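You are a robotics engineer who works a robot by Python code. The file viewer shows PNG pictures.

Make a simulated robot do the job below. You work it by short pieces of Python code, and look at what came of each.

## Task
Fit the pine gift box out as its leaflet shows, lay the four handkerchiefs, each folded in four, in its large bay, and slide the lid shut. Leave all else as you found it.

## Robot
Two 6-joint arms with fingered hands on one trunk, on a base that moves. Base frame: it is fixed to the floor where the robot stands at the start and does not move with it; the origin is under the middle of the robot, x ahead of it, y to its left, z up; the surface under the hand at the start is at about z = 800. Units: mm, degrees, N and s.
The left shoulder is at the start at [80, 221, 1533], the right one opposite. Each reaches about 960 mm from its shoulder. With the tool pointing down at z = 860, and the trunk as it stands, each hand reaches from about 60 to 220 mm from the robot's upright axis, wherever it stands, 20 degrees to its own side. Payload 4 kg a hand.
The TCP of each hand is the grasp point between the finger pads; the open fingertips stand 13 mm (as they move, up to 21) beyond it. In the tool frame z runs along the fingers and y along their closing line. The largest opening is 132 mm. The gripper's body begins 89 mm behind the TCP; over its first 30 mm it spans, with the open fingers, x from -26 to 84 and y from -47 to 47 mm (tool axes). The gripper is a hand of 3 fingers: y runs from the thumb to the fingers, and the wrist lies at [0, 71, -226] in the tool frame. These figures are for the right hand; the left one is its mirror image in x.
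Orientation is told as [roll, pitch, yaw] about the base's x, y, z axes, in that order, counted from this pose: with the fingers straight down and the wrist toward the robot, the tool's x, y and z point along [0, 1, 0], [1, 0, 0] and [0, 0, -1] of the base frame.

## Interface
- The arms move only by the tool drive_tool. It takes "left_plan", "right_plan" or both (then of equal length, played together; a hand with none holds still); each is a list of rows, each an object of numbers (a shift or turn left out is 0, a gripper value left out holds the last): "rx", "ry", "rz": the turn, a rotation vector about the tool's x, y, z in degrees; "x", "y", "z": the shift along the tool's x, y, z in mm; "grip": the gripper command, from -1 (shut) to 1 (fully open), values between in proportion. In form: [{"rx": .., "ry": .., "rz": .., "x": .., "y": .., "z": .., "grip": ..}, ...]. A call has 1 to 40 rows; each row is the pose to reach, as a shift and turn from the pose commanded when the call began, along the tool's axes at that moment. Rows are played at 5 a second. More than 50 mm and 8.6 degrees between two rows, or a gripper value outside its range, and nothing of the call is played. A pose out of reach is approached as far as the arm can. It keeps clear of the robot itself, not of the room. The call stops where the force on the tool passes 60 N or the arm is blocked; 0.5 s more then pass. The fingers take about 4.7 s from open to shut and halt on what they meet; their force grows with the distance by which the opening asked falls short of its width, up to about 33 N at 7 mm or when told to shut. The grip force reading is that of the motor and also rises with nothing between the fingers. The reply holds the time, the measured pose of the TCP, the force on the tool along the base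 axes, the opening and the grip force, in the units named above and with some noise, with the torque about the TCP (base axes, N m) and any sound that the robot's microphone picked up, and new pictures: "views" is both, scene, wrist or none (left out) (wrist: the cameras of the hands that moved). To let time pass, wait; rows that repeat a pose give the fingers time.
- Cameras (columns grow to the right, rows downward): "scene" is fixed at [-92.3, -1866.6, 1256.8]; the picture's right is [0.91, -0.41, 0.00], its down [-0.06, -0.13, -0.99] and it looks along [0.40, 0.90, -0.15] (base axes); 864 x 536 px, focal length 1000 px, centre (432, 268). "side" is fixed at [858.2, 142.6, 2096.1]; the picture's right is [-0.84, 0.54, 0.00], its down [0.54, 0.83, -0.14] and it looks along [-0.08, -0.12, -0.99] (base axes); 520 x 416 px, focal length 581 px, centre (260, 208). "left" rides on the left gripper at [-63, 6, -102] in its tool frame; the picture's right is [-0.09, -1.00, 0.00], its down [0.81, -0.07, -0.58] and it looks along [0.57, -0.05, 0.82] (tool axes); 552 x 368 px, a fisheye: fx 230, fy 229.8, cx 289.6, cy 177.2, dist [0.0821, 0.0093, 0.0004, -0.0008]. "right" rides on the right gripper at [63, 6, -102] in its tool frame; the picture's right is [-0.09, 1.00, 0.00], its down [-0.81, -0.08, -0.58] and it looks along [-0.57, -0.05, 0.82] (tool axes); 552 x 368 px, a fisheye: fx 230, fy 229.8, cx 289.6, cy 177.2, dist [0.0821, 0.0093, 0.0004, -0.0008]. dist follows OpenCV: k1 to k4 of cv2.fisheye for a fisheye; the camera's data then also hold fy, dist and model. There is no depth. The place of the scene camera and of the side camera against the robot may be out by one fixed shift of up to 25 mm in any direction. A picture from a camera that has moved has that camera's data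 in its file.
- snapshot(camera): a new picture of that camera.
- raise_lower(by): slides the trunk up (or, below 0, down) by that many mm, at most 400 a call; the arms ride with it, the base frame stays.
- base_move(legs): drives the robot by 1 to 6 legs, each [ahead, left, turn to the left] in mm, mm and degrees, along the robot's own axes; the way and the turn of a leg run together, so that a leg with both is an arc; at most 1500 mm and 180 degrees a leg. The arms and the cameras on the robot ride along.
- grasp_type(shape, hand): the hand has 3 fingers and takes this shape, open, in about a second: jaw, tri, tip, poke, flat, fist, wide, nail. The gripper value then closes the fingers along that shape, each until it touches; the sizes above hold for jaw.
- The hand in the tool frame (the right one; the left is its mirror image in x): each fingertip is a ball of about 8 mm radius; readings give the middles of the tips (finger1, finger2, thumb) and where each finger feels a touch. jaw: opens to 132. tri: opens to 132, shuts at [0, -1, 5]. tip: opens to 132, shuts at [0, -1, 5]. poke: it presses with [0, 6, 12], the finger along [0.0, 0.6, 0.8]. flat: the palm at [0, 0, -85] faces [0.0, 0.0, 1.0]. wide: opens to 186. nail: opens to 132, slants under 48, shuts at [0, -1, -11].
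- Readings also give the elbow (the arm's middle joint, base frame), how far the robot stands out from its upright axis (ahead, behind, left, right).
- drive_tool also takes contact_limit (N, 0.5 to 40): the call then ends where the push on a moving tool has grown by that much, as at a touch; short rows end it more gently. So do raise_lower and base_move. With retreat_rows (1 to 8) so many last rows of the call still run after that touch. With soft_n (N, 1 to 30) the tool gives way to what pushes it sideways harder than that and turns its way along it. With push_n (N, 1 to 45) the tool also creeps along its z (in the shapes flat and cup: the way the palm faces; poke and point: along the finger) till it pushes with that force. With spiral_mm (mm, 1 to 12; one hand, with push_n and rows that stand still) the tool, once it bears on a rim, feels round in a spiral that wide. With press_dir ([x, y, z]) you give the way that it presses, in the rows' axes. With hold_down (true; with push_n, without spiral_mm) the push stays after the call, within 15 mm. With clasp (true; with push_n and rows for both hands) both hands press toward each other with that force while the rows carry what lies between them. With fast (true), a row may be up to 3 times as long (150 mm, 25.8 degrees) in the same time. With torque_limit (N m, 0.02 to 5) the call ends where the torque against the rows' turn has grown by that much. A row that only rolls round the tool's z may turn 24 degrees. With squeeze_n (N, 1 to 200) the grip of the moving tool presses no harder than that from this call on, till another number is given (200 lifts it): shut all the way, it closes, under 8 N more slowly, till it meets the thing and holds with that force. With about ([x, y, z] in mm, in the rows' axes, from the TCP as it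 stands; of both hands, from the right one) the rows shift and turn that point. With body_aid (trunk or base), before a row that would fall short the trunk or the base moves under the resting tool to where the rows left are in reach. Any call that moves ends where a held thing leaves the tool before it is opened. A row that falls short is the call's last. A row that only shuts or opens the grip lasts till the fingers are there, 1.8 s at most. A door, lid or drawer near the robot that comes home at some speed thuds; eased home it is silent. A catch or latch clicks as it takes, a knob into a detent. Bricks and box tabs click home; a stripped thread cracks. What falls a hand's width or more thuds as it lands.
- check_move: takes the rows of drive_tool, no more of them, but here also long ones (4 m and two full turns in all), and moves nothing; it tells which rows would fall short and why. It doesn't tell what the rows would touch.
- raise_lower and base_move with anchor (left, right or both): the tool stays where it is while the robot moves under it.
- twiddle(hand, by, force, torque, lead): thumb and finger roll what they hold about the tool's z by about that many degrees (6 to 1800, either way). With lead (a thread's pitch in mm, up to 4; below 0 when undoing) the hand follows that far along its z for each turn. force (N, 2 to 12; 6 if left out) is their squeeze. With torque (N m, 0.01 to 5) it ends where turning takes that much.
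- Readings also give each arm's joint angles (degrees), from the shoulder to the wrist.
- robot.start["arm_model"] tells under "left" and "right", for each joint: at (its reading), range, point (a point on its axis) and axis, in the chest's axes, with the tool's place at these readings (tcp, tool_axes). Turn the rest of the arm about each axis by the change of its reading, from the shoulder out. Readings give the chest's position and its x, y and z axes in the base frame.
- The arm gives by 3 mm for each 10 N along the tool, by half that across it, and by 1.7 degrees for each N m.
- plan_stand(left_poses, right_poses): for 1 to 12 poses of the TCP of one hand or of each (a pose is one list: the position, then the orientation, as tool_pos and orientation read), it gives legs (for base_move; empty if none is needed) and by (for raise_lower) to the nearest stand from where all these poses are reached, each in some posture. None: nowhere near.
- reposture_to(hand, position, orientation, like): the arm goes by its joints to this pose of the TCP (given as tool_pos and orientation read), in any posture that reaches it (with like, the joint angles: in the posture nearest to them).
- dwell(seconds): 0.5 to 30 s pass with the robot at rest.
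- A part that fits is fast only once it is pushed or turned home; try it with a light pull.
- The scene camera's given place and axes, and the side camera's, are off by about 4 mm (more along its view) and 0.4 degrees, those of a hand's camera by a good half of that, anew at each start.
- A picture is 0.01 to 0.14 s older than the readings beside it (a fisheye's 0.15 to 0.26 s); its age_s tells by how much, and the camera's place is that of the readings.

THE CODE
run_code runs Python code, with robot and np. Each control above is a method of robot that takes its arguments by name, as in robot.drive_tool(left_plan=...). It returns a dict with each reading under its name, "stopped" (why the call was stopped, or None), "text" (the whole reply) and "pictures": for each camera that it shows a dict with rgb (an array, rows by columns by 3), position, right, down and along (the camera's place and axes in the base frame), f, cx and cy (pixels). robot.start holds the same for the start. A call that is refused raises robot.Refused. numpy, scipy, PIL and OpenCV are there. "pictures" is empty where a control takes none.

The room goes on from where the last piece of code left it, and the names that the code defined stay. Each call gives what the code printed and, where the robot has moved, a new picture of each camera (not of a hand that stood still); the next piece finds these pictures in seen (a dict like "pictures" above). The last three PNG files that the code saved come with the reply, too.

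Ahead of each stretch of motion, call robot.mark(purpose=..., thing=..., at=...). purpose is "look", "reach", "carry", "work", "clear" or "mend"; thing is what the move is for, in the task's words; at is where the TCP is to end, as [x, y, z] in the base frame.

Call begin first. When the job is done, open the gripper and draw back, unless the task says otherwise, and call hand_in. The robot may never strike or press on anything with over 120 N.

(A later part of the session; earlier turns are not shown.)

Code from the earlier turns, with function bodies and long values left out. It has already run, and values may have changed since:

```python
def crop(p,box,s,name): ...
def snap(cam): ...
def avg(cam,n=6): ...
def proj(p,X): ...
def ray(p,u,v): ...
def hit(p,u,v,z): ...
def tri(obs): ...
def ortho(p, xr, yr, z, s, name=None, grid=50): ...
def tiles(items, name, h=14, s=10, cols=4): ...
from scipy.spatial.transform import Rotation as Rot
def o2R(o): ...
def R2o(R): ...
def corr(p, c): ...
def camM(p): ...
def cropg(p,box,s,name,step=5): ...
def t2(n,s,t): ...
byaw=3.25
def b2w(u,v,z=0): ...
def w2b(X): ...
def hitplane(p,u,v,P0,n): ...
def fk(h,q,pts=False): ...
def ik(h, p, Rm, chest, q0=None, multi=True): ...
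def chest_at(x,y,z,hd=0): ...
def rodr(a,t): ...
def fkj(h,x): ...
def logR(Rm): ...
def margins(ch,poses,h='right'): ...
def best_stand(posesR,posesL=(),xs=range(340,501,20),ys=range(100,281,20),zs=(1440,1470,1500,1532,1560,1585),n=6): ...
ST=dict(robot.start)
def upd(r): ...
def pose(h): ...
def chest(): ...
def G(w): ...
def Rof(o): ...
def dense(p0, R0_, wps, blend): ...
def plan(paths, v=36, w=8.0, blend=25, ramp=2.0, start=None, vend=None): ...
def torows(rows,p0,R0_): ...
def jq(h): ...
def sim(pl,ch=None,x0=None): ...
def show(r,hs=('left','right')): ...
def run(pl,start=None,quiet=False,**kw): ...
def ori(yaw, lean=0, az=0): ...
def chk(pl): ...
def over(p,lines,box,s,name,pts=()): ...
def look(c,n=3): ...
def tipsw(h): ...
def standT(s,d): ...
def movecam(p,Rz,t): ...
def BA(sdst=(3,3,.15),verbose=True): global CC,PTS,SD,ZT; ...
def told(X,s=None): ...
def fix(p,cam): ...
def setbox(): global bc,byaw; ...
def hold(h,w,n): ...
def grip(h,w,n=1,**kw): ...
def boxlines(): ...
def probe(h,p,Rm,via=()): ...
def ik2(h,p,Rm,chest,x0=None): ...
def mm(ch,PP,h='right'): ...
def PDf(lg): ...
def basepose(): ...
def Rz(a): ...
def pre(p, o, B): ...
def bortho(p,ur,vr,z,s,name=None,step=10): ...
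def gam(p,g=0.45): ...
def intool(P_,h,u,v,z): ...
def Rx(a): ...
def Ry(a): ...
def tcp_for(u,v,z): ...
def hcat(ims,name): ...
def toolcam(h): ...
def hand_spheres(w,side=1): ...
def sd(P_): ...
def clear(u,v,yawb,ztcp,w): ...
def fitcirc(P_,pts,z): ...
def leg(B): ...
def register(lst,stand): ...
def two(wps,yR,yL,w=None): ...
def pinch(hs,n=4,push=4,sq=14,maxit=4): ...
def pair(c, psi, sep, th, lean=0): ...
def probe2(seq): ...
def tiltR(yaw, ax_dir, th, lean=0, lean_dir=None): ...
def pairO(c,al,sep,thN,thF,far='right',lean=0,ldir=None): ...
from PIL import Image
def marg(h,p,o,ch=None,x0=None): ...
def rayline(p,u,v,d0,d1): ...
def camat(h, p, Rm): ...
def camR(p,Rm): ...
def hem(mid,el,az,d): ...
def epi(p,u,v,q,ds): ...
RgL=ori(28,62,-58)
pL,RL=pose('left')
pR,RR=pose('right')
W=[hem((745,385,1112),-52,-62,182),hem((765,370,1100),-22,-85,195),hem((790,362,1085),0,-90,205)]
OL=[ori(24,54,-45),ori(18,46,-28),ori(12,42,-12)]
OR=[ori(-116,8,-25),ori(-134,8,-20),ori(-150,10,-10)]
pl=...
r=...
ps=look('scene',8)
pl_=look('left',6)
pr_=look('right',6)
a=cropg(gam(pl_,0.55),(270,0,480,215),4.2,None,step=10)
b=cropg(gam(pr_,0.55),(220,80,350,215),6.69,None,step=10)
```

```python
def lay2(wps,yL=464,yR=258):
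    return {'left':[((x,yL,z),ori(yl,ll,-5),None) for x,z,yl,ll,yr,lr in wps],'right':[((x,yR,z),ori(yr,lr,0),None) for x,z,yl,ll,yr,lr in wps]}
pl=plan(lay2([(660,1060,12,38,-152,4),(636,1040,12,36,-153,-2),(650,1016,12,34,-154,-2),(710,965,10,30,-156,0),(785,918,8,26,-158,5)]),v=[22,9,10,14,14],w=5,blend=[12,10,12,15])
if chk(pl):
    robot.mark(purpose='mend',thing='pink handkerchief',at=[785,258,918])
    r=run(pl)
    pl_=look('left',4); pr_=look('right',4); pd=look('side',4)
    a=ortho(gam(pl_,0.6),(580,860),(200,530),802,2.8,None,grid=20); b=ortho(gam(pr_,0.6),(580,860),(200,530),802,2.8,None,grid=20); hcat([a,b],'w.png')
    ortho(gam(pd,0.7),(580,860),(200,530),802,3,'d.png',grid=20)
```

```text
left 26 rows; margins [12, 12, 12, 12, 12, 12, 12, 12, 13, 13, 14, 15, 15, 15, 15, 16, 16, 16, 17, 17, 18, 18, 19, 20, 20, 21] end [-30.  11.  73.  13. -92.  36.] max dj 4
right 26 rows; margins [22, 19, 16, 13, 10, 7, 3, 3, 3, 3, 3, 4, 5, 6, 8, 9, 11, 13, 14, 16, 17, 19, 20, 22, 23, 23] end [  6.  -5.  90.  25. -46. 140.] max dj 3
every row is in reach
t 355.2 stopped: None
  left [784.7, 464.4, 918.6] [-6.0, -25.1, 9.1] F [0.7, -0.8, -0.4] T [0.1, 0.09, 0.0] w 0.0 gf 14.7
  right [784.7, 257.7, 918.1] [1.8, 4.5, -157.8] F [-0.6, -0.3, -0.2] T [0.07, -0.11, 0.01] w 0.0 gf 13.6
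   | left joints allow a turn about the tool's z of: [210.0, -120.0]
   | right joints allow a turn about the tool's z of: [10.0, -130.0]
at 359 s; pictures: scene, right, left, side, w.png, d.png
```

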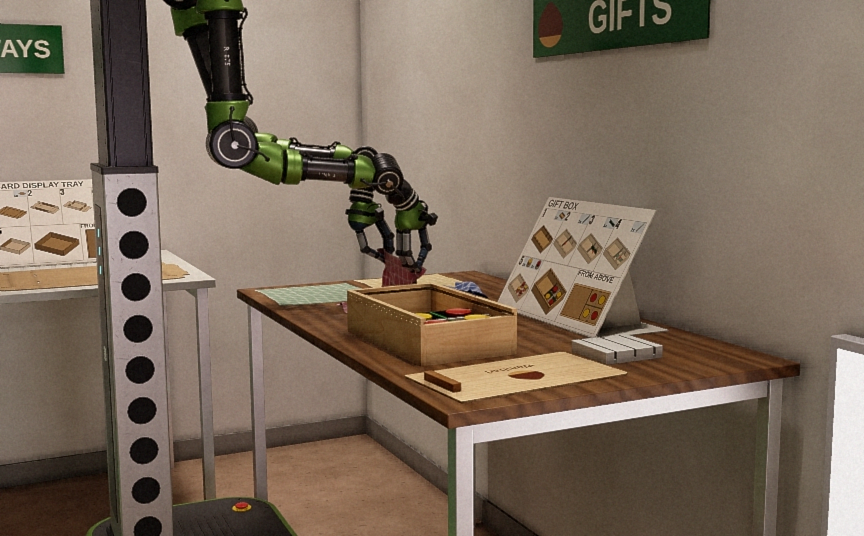

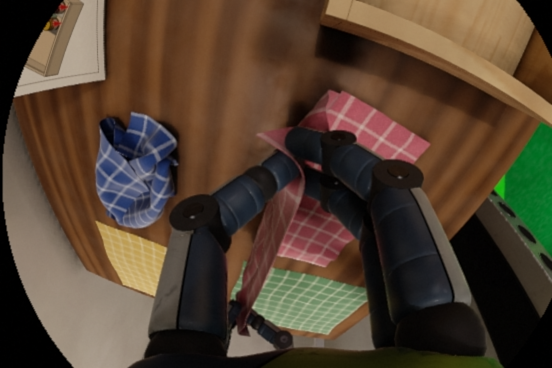

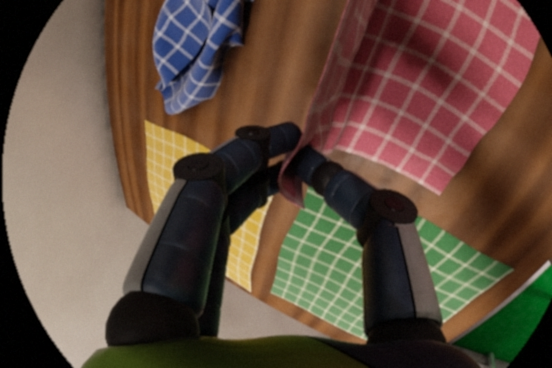

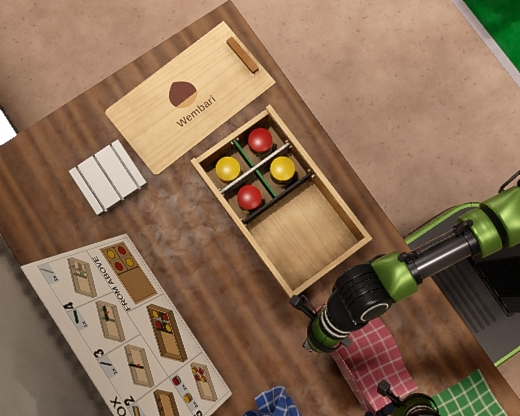

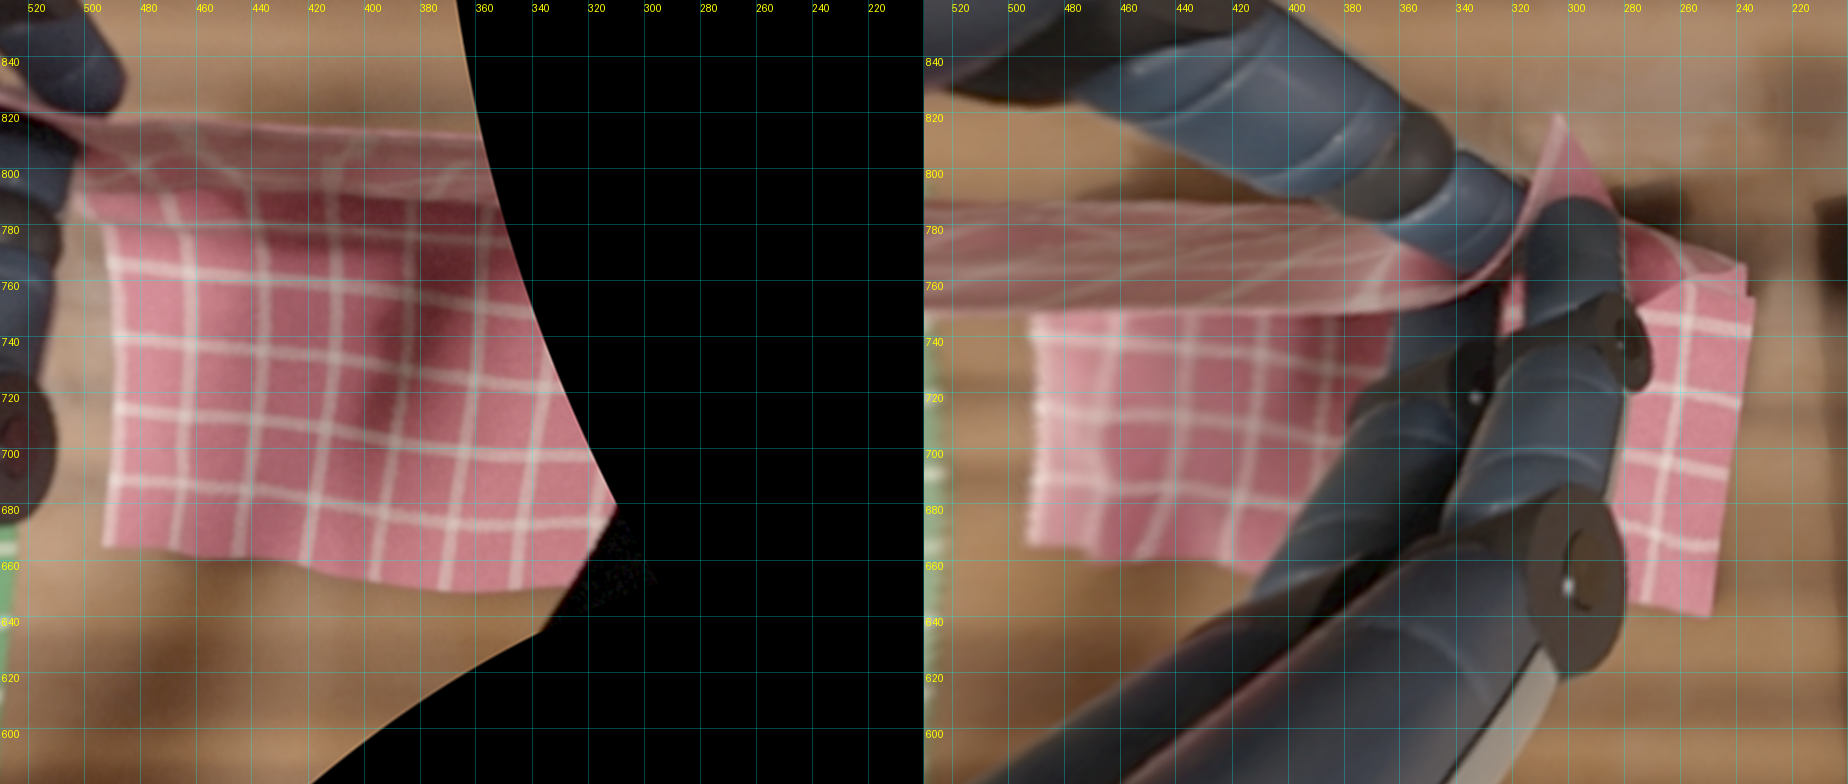

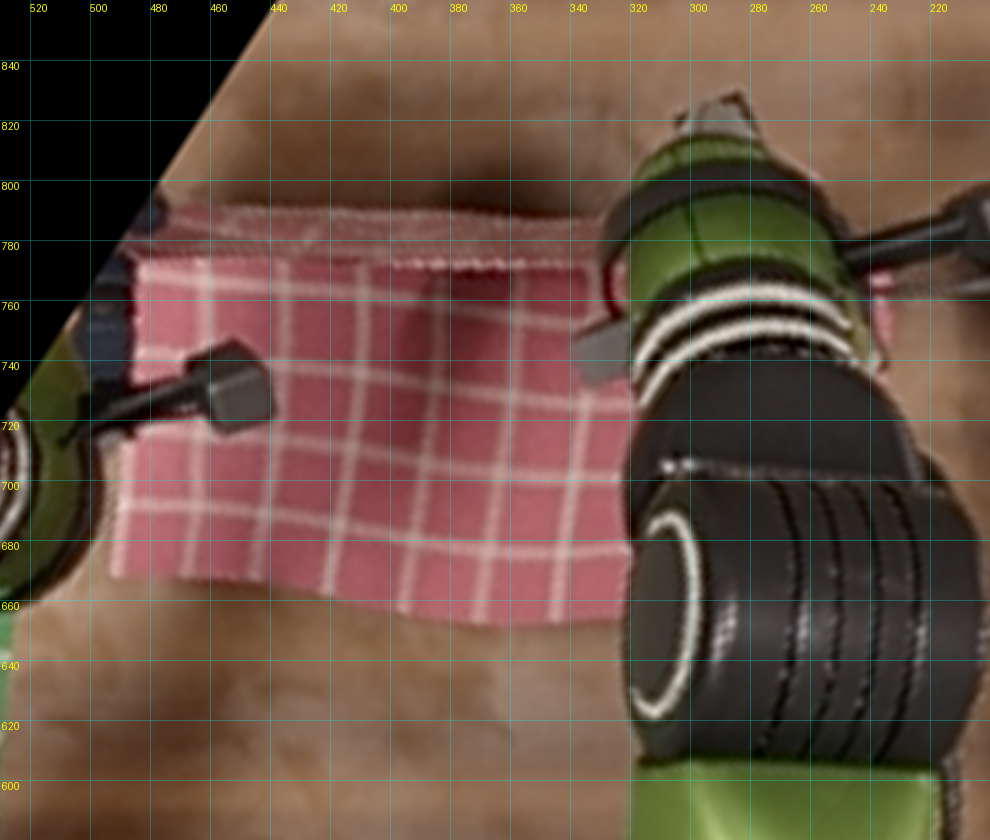

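```python
pl=plan({'left':[((752,464,900),ori(6,25,-5),None),((712,463,860),ori(2,24,-5),None),((686,463,825),ori(-3,24,-5),None)],
         'right':[((735,260,900),ori(-160,9,0),None),((685,263,860),ori(-163,12,0),None),((655,265,825),ori(-166,14,0),None)]},v=[14,14,10],w=5,blend=[15,15])
if chk(pl):
    robot.mark(purpose='work',thing='pink handkerchief',at=[655,265,825])
    r=run(pl)
    pl_=look('left',3); pr_=look('right',3)
    a=ortho(gam(pl_,0.6),(580,860),(200,530),803,2.8,None,grid=20); b=ortho(gam(pr_,0.6),(580,860),(200,530),803,2.8,None,grid=20); hcat([a,b],'w.png')
```

```text
left 15 rows; margins [20, 20, 21, 21, 22, 23, 23, 24, 26, 27, 28, 29, 30, 31, 31] end [-39.   5.  64.  10. -82.  33.] max dj 1
right 15 rows; margins [23, 21, 18, 16, 14, 12, 11, 10, 8, 8, 7, 7, 6, 6, 6] end [  5. -23.  84.  57. -16. 110.] max dj 4
every row is in reach
t 366.0 stopped: None
  left [686.5, 463.4, 824.9] [-1.0, -24.3, -2.7] F [0.8, -1.0, 0.1] T [0.18, 0.14, 0.04] w 0.0 gf 13.5
  right [654.6, 264.9, 825.0] [3.4, 13.5, -165.8] F [-1.0, -0.3, -0.4] T [0.04, -0.17, 0.0] w 0.0 gf 13.9
   | left joints allow a turn about the tool's z of: [220.0, -120.0]
   | right joints allow a turn about the tool's z of: [0.0, -330.0]
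at 366 s; pictures: scene, right, left, side, w.png
```

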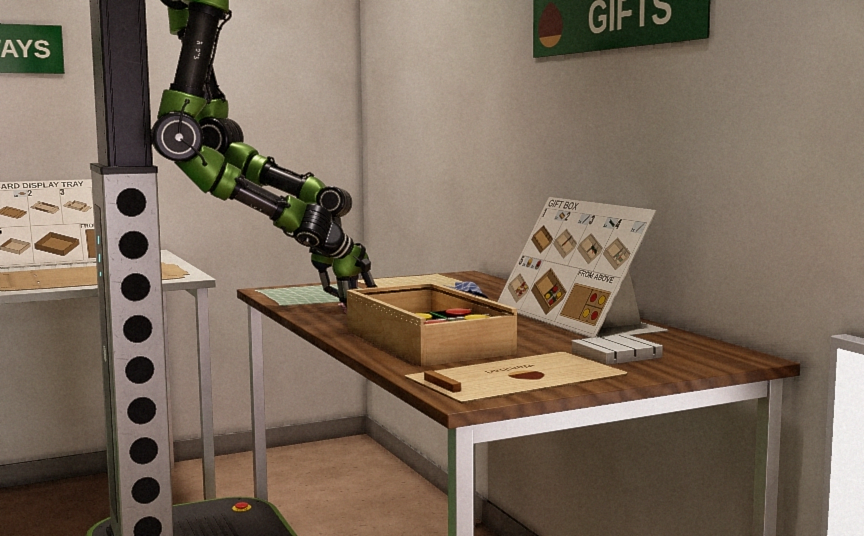

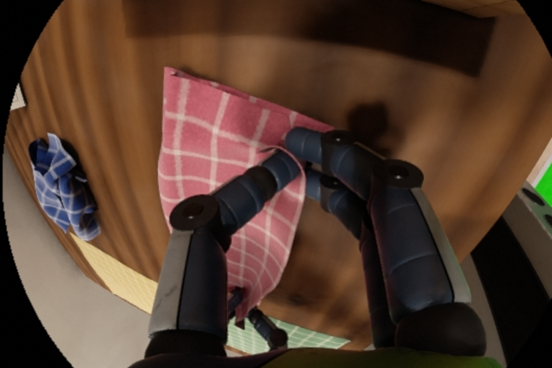

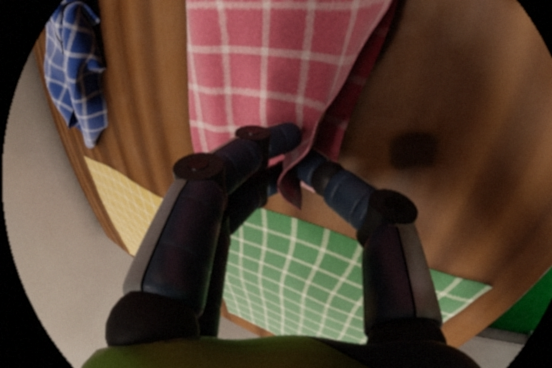

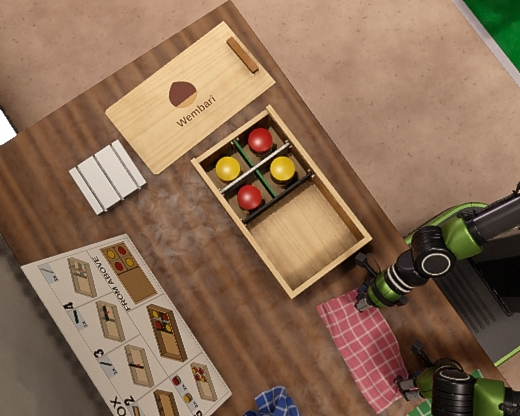

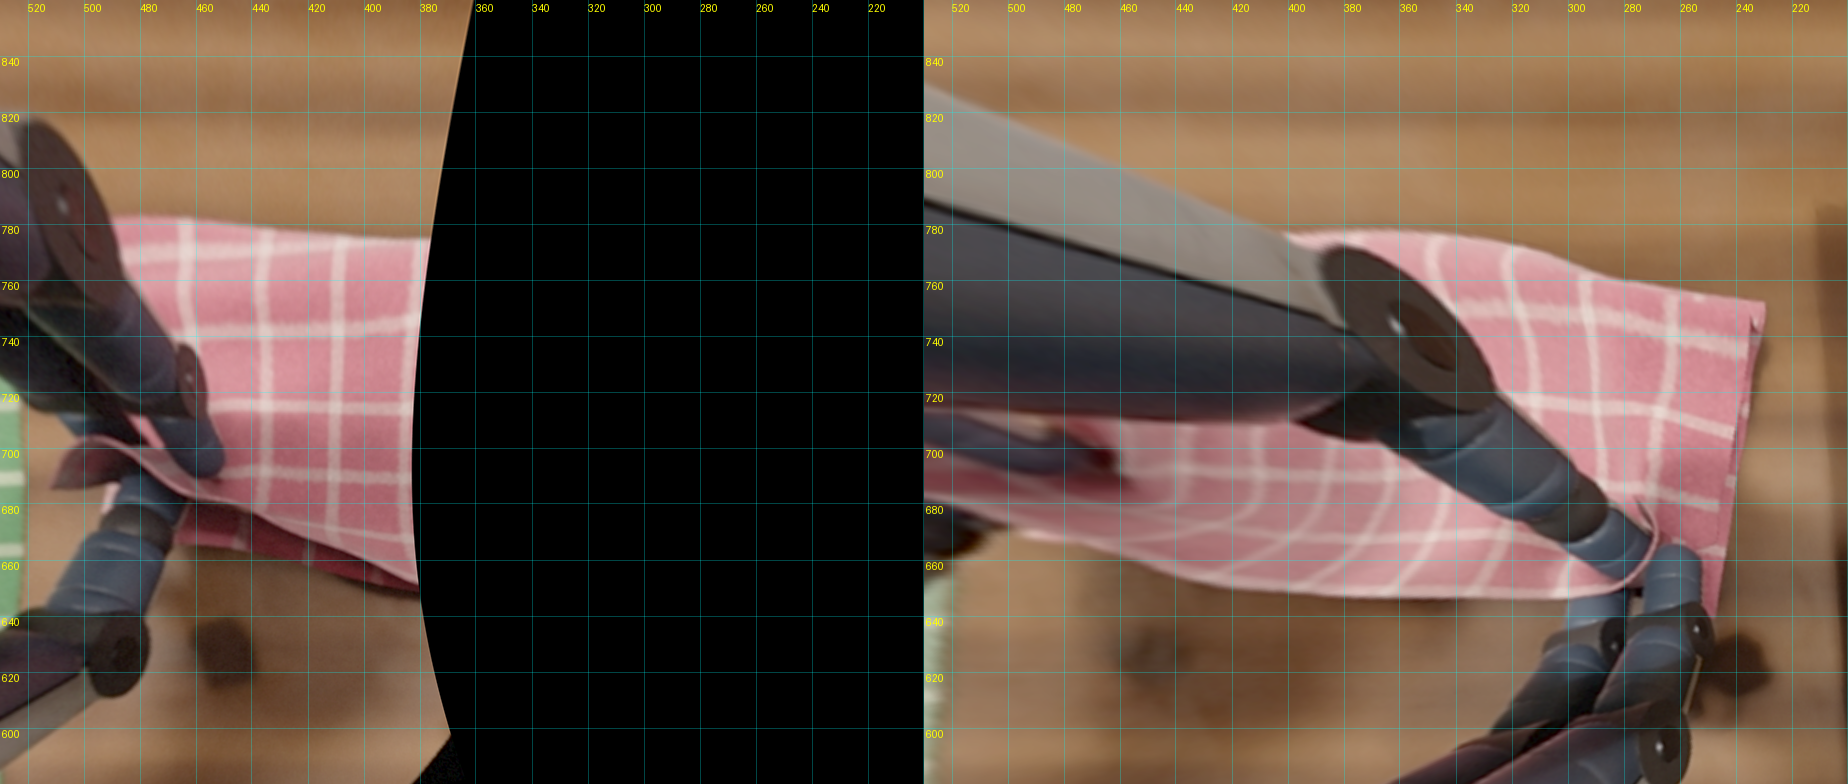

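```python
robot.mark(purpose='clear',thing='pink handkerchief',at=[650,265,875])
oL=ori(-3,24,-5); oR=ori(-166,14,0)
pl=plan({'left':[((683,463,825),oL,40),((678,464,828),oL,40),((672,468,880),ori(10,18,-5),40)],
         'right':[((652,265,825),oR,40),((648,264,828),oR,40),((650,258,880),ori(-152,6,0),40)]},v=[1.2,2.5,14],w=5,blend=[1,3],ramp=1)
if chk(pl):
    r=run(pl)
    pl_=look('left',3); pr_=look('right',3); pd=look('side',4)
    a=ortho(gam(pl_,0.6),(580,860),(200,530),803,2.8,None,grid=20); b=ortho(gam(pr_,0.6),(580,860),(200,530),803,2.8,None,grid=20); hcat([a,b],'w.png')
    ortho(gam(pd,0.7),(580,860),(200,530),803,3,'d.png',grid=20)
```

```text
left 10 rows; margins [31, 31, 31, 31, 30, 29, 26, 23, 21, 20] end [-36.   1.  79.  19. -93.  43.] max dj 4
right 10 rows; margins [6, 6, 6, 6, 5, 4, 4, 3, 3, 3] end [ 11. -23.  98.  39. -42. 118.] max dj 7
every row is in reach
t 368.7 stopped: None
  left [671.8, 467.9, 879.8] [-4.6, -17.1, 10.6] F [0.5, -0.6, -0.7] T [0.1, 0.06, -0.01] w 40.6 gf 0.0
  right [649.9, 258.0, 880.1] [3.0, 5.4, -151.7] F [-0.2, -1.1, -0.5] T [0.16, -0.06, 0.02] w 40.3 gf 0.1
   | left joints allow a turn about the tool's z of: [220.0, -110.0]
   | right joints allow a turn about the tool's z of: [20.0, -320.0]
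at 369 s; pictures: scene, right, left, side, w.png, d.png
```

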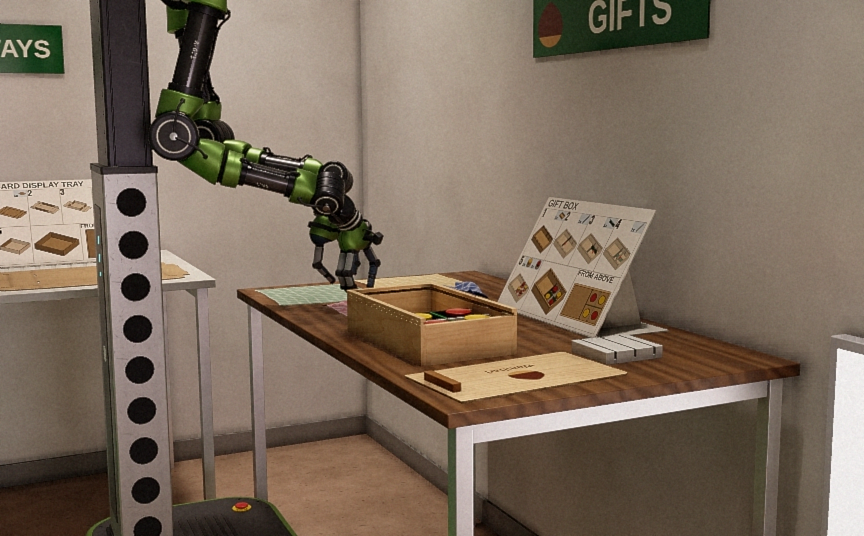

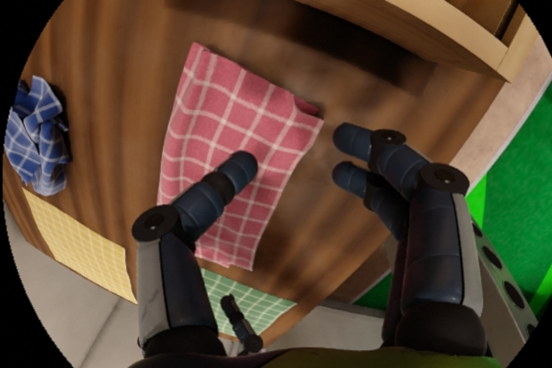

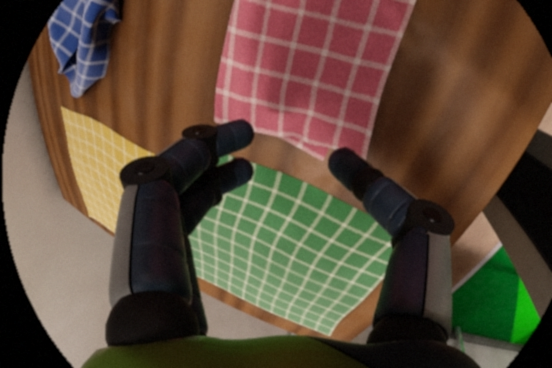

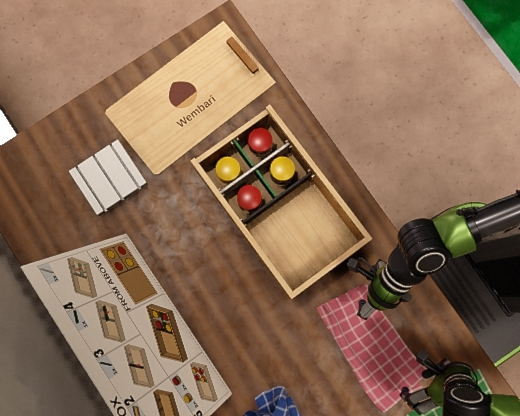

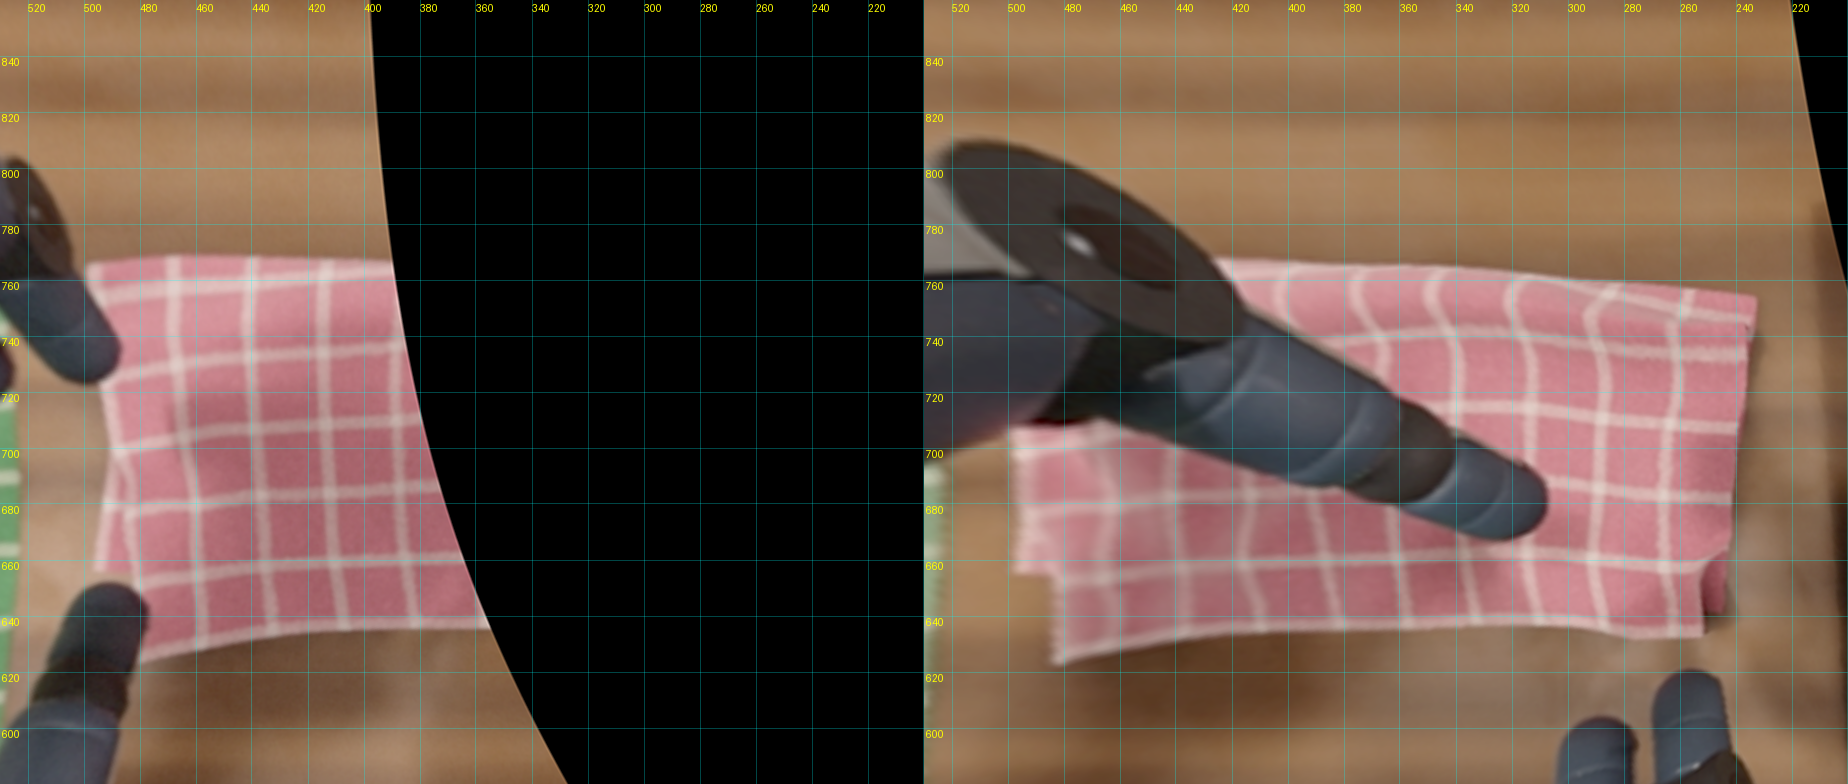

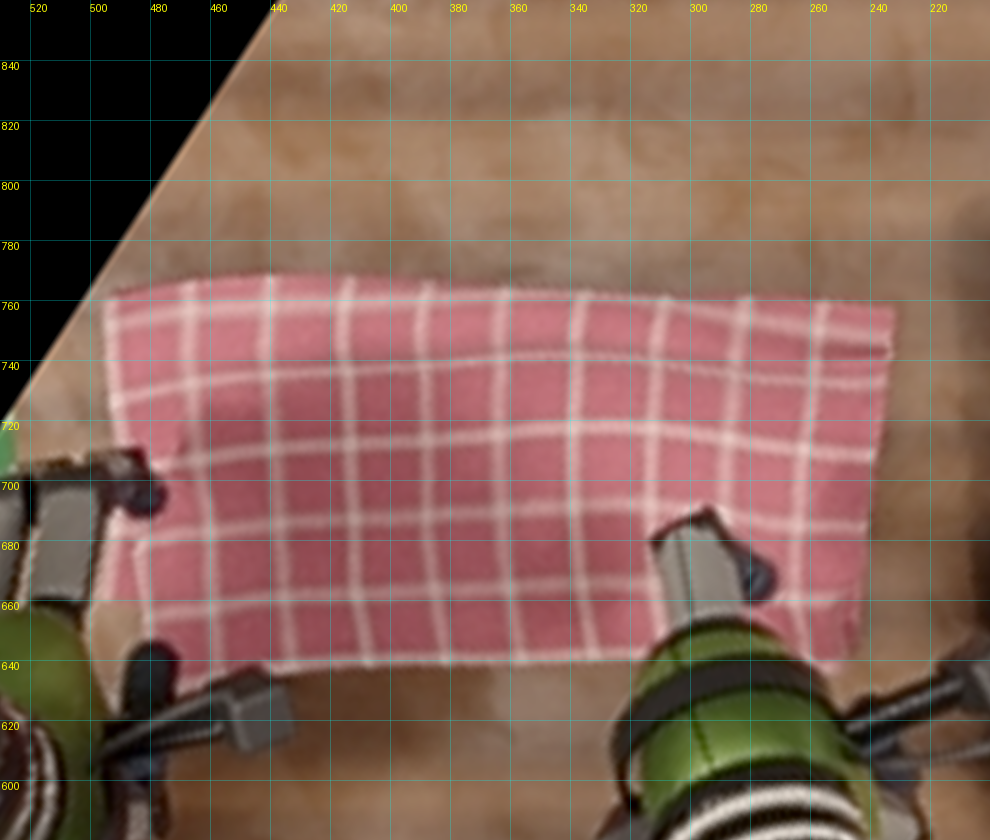

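```python
def pair2(c,al,sep,thN,thF,td=4.5,lean=0):
    # right hand far, left hand near, on a line of azimuth al; td: thumb-down tilt; lean: fingers lean toward al+90 (both)
    e=np.array([np.cos(np.radians(al)),np.sin(np.radians(al)),0]); c=np.asarray(c,float)
    def mk(yaw,tilt_az,th):
        R_=ori(yaw,th,tilt_az+180)
        R_=R_@Rot.from_rotvec([np.radians(td),0,0]).as_matrix()
        if lean: R_=Rot.from_rotvec(e*np.radians(lean)).as_matrix()@R_
        return R_
    return (c+e*sep/2,mk(al-90,al,thF)),(c-e*sep/2,mk(al+90,al+180,thN))
def tipz(Rm,w=50):
    d=(w+17)/2; return [round(float((Rm@np.array(t))[2]),1) for t in ([12,d,5],[-12,d,5],[0,-d,4])]
r_,l_=pair2((706,361,816),0,80,16,14); print(tipz(r_[1]),tipz(l_[1]))
r_,l_=pair2((706,361,816),0,80,16,14,td=-4.5); print(tipz(r_[1]),tipz(l_[1]))
x0R=np.array([0,0,80,40,-70,80.]); x0L=np.array([-30,0,70,40,-70,100.])
def mpair(pp,B,z=1585):
    ch=chest_at(B[0],B[1],z,B[2] if len(B)>2 else 0)
    return round(ik2('right',pp[0][0],pp[0][1],ch,x0R)[1]),round(ik2('left',pp[1][0],pp[1][1],ch,x0L)[1])
for B in [(282,485),(282,400),(330,360),(330,300)]:
    print(B,[mpair(pair2((706,361,z),0,80,16,14,td=-4.5),B) for z in (816,950,1035)])
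for B in [(282,250),(282,150),(282,80),(330,200),(330,100)]:
    print(B,[mpair(pair2(b2w(0,v,z),byaw,80,16,14,td=-4.5),B) for v,z in ((150,1035),(150,925),(38,830),(38,930))])
```

```text
[-10.3, -4.5, -1.3] [-10.6, -4.0, -1.3]
[-5.2, 0.6, -6.4] [-5.6, 1.0, -6.4]
(282, 485) [(35, 39), (16, 31), (5, 32)]
(282, 400) [(27, 29), (24, 22), (12, 22)]
(330, 360) [(41, 19), (27, 13), (16, 12)]
(330, 300) [(30, 14), (32, 7), (21, 7)]
(282, 250) [(5, 28), (20, 29), (28, 29), (11, 24)]
(282, 150) [(14, 17), (29, 18), (35, 36), (18, 30)]
(282, 80) [(20, 11), (35, 12), (37, 27), (24, 22)]
(330, 200) [(9, 18), (24, 18), (29, 23), (13, 21)]
(330, 100) [(18, 6), (33, 8), (37, 25), (22, 20)]
at 369 s; pictures: none, as the robot has not moved
```

```python
c=np.array([706,365,0.])
rA,lA=pair2(c+[0,0,850],2,80,16,14,td=-4)
pl=plan({'right':[((735,300,880),ori(-115,8,180),50),(rA[0],rA[1],50)],
         'left':[((660,440,878),ori(55,14,0),50),(lA[0],lA[1],50)]},v=[22,14],w=7,blend=[20])
if chk(pl):
    robot.mark(purpose='reach',thing='pink handkerchief',at=[706,365,816])
    r=run(pl)
    pl_=look('left',3); pr_=look('right',3); ps=look('scene',4)
    a=ortho(gam(pl_,0.6),(580,860),(200,530),803,2.8,None,grid=20); b=ortho(gam(pr_,0.6),(580,860),(200,530),803,2.8,None,grid=20); hcat([a,b],'w.png')
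    cropg(gam(ps,0.6),(290,170,440,310),7,'s.png',step=10)
    print(np.round(tipsw('left'),1),np.round(tipsw('right'),1))
```

```text
right 15 rows; margins [4, 7, 10, 14, 18, 22, 27, 31, 34, 35, 34, 33, 32, 32, 32] end [ -6.  16.  52.  37. -81.  89.] max dj 5
left 15 rows; margins [20, 22, 25, 28, 31, 31, 30, 30, 30, 31, 32, 33, 34, 35, 36] end [-51.   4.  68.  18. -35. 126.] max dj 9
every row is in reach
t 372.2 stopped: None
  right [745.9, 366.9, 849.3] [-13.9, -4.0, -87.0] F [1.2, 1.0, 0.4] T [-0.15, 0.16, 0.07] w 49.6 gf 0.0
  left [665.4, 363.2, 850.3] [-15.9, -3.9, 92.9] F [0.9, -0.3, 0.5] T [0.06, 0.16, -0.02] w 50.2 gf 0.1
   | left joints allow a turn about the tool's z of: [60.0, -20.0]
   | right joints allow a turn about the tool's z of: [70.0, -40.0]
[[677.  396.3 850.6]
 [653.9 395.7 844.2]
 [667.7 329.6 844.2]] [[758.2 333.7 844.4]
 [734.6 332.6 850. ]
 [743.1 400.4 843. ]]
at 372 s; pictures: scene, right, left, side, w.png, s.png
```

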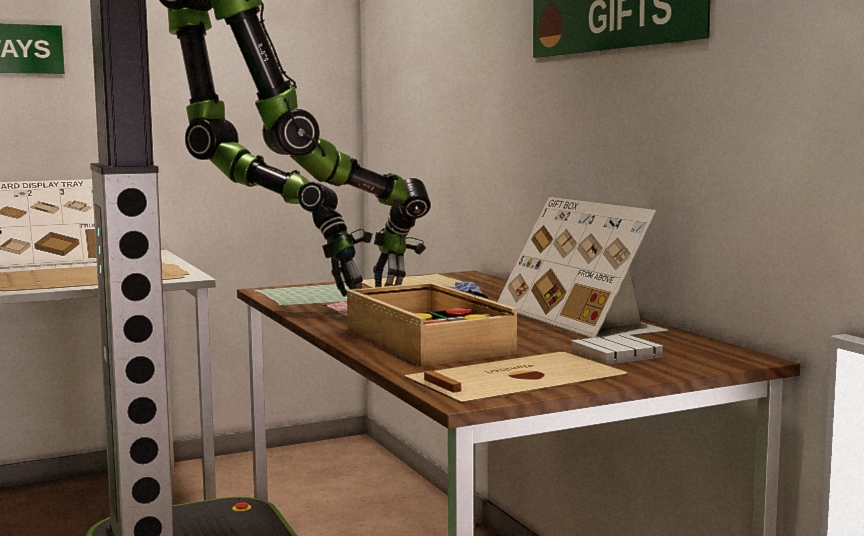

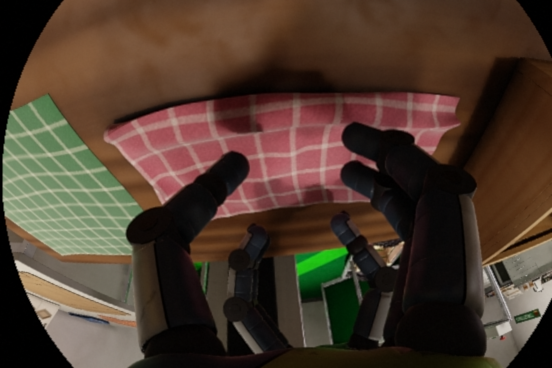

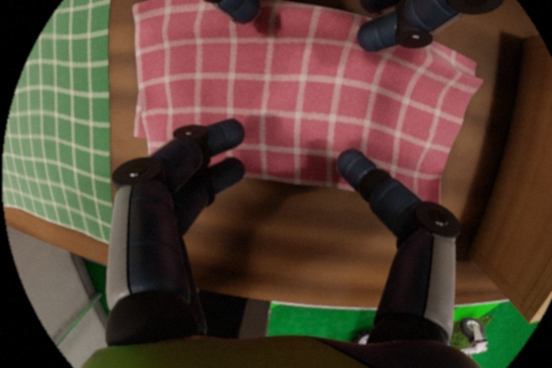

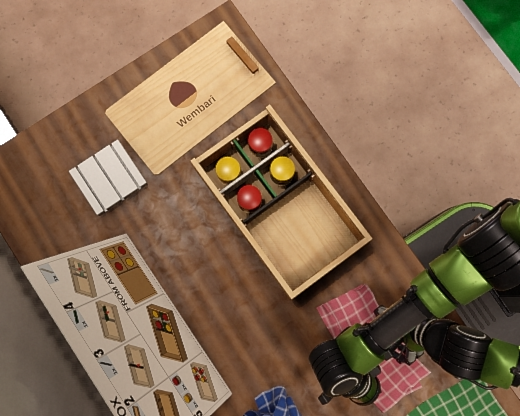

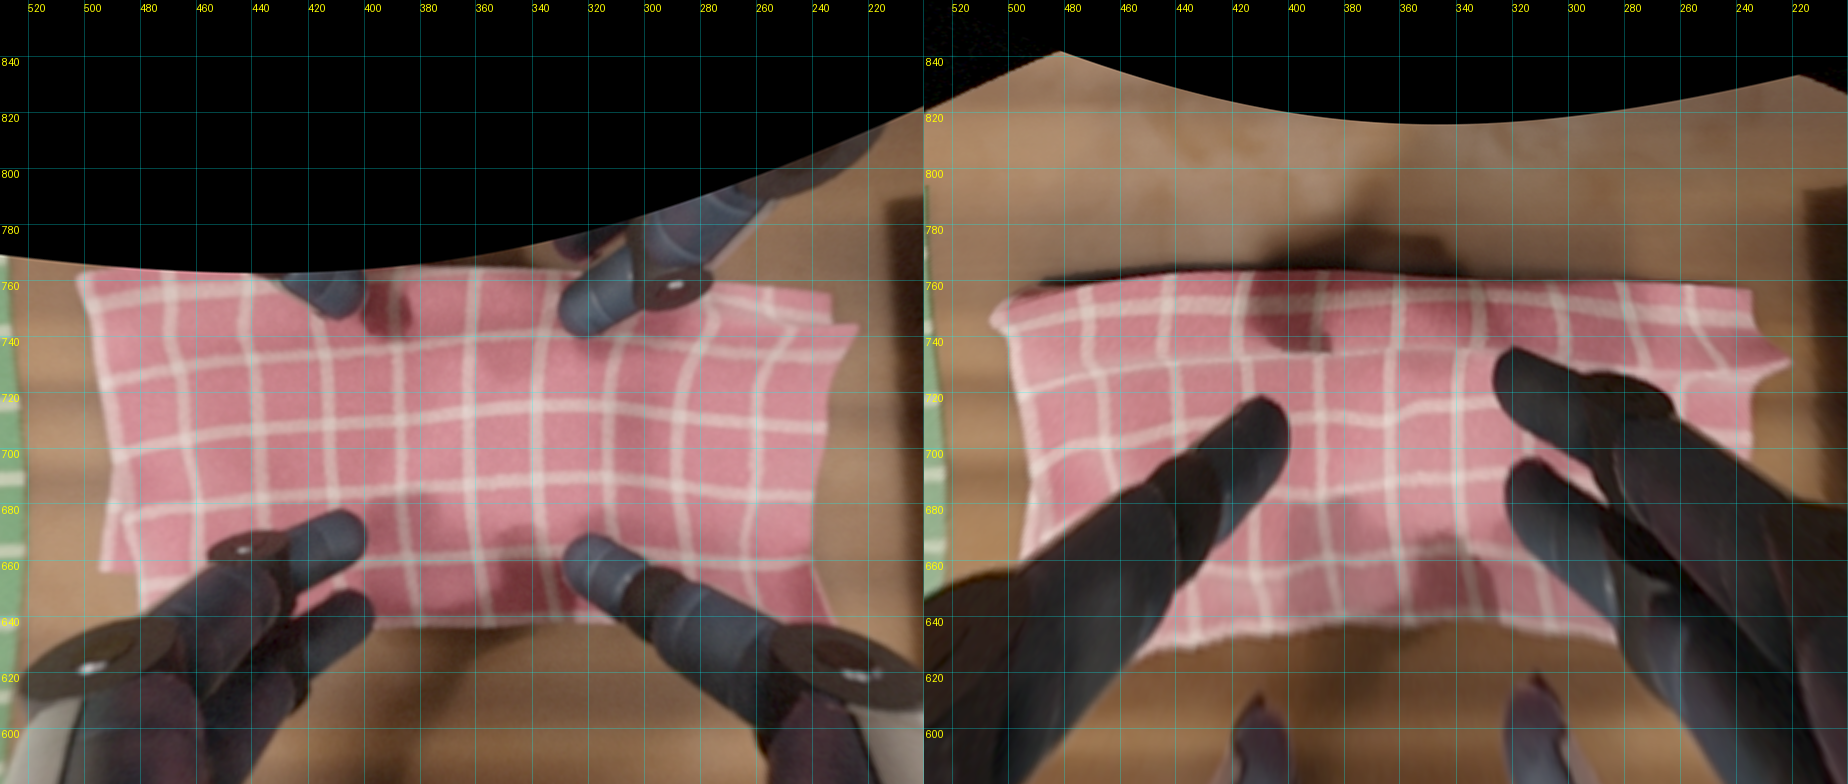

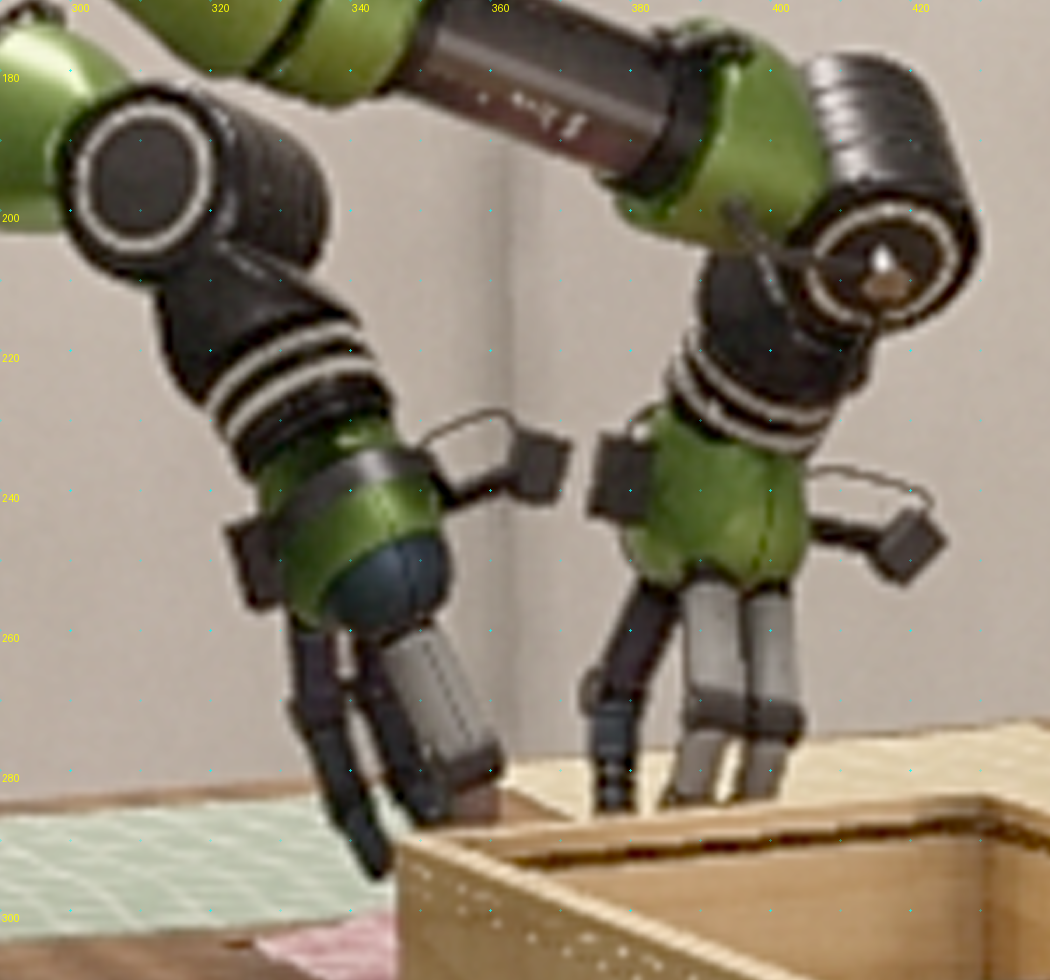

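```python
c=np.array([703,365,0.])
rA,lA=pair2(c+[0,0,822],2,80,16,14,td=-4)
r=run(plan({'right':[(rA[0],rA[1],50)],'left':[(lA[0],lA[1],50)]},v=12))
robot.mark(purpose='work',thing='pink handkerchief',at=[703,365,960])
r=pinch(['left','right'],n=6)
print(ST['left_fingertips'],ST['right_fingertips'])
rB,lB=pair2(c+[0,0,850],2,81,16,14,td=-4); rC,lC=pair2(c+[0,0,965],2,82,16,14,td=0)
pl=plan({'right':[(rB[0],rB[1],None),(rC[0],rC[1],None)],'left':[(lB[0],lB[1],None),(lC[0],lC[1],None)]},v=[10,18],blend=[5])
if chk(pl):
    r=run(pl)
    ps=look('scene',6); pl_=look('left',3); pr_=look('right',3)
    cropg(gam(ps,0.6),(310,190,430,310),8,'s.png',step=10)
    Image.fromarray(np.hstack([gam(pl_,0.7)['rgb'],gam(pr_,0.7)['rgb']]).astype('uint8')).resize((1656,552),Image.LANCZOS).save('w.png')
```

```text
t 373.7 stopped: None
  right [743.4, 366.0, 821.7] [-14.5, -3.8, -86.9] F [1.1, 1.6, 1.4] T [-0.25, 0.12, 0.1] w 49.6 gf 0.0
  left [664.6, 363.8, 821.7] [-16.4, -3.7, 93.4] F [0.9, -0.6, 1.1] T [0.12, 0.18, 0.0] w 50.2 gf 0.1
   | left joints allow a turn about the tool's z of: [70.0, -10.0]
   | right joints allow a turn about the tool's z of: [70.0, -20.0]
t 377.4 stopped: None
  left [665.6, 363.5, 816.8] [-16.4, -3.4, 93.4] F [0.6, 0.2, 4.5] T [-0.03, 0.13, 0.0] w 49.6 gf 0.1
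  right [742.1, 365.7, 816.9] [-14.4, -3.7, -86.9] F [0.9, 0.8, 3.6] T [-0.16, 0.21, 0.13] w 49.6 gf 0.0
   | left_mean force: [0.29, 0.02, 4.05]
   | left_touch: [-, -, [4.8, -36.9, 14.1]]
   | right_mean force: [1.42, 1.28, 2.5]
   | right_touch: [-, -, [5.3, -36.5, 13.9]]
   | left joints allow a turn about the tool's z of: [70.0, -10.0]
   | right joints allow a turn about the tool's z of: [70.0, -20.0]
t 380.8 stopped: None
  left [665.6, 363.7, 818.3] [-16.5, -3.7, 93.4] F [3.4, -0.1, 2.4] T [0.1, 0.13, -0.04] w 0.0 gf 14.1
  right [741.0, 365.1, 817.9] [-14.6, -3.9, -86.9] F [-0.1, 1.3, 2.9] T [-0.24, 0.28, 0.11] w 0.0 gf 13.8
   | left_mean force: [2.59, -0.16, 3.05]
   | right_mean force: [0.36, 1.33, 3.42]
   | right_touch: [[13.6, 4.1, 12.4], -, -]
   | left joints allow a turn about the tool's z of: [70.0, -10.0]
   | right joints allow a turn about the tool's z of: [70.0, -20.0]
[[-11.5, 6.9, 6.0], [12.0, 9.2, 5.2], [0.0, -5.2, 4.7]] [[12.0, 8.3, 5.5], [-11.9, 1.1, 5.3], [-0.4, -4.7, 5.3]]
right 12 rows; margins [36, 36, 34, 32, 29, 26, 24, 21, 18, 16, 14, 14] end [ -4.   9.  81.  41. -99. 101.] max dj 5
left 12 rows; margins [38, 37, 36, 36, 34, 33, 32, 31, 30, 29, 29, 29] end [-49.  -3.  95.  17. -52. 130.] max dj 5
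every row is in reach
t 383.7 stopped: None
  right [741.0, 366.8, 964.1] [-14.1, -0.1, -88.3] F [-5.1, 0.6, 1.1] T [-0.16, 0.37, 0.1] w 0.0 gf 14.2
  left [663.7, 364.1, 963.6] [-15.8, 0.0, 92.0] F [7.1, 0.0, -1.6] T [0.07, -0.01, 0.0] w 0.0 gf 14.1
   | left joints allow a turn about the tool's z of: [80.0, -20.0]
   | right joints allow a turn about the tool's z of: [70.0, -30.0]
at 384 s; pictures: scene, right, left, side, s.png, w.png
```

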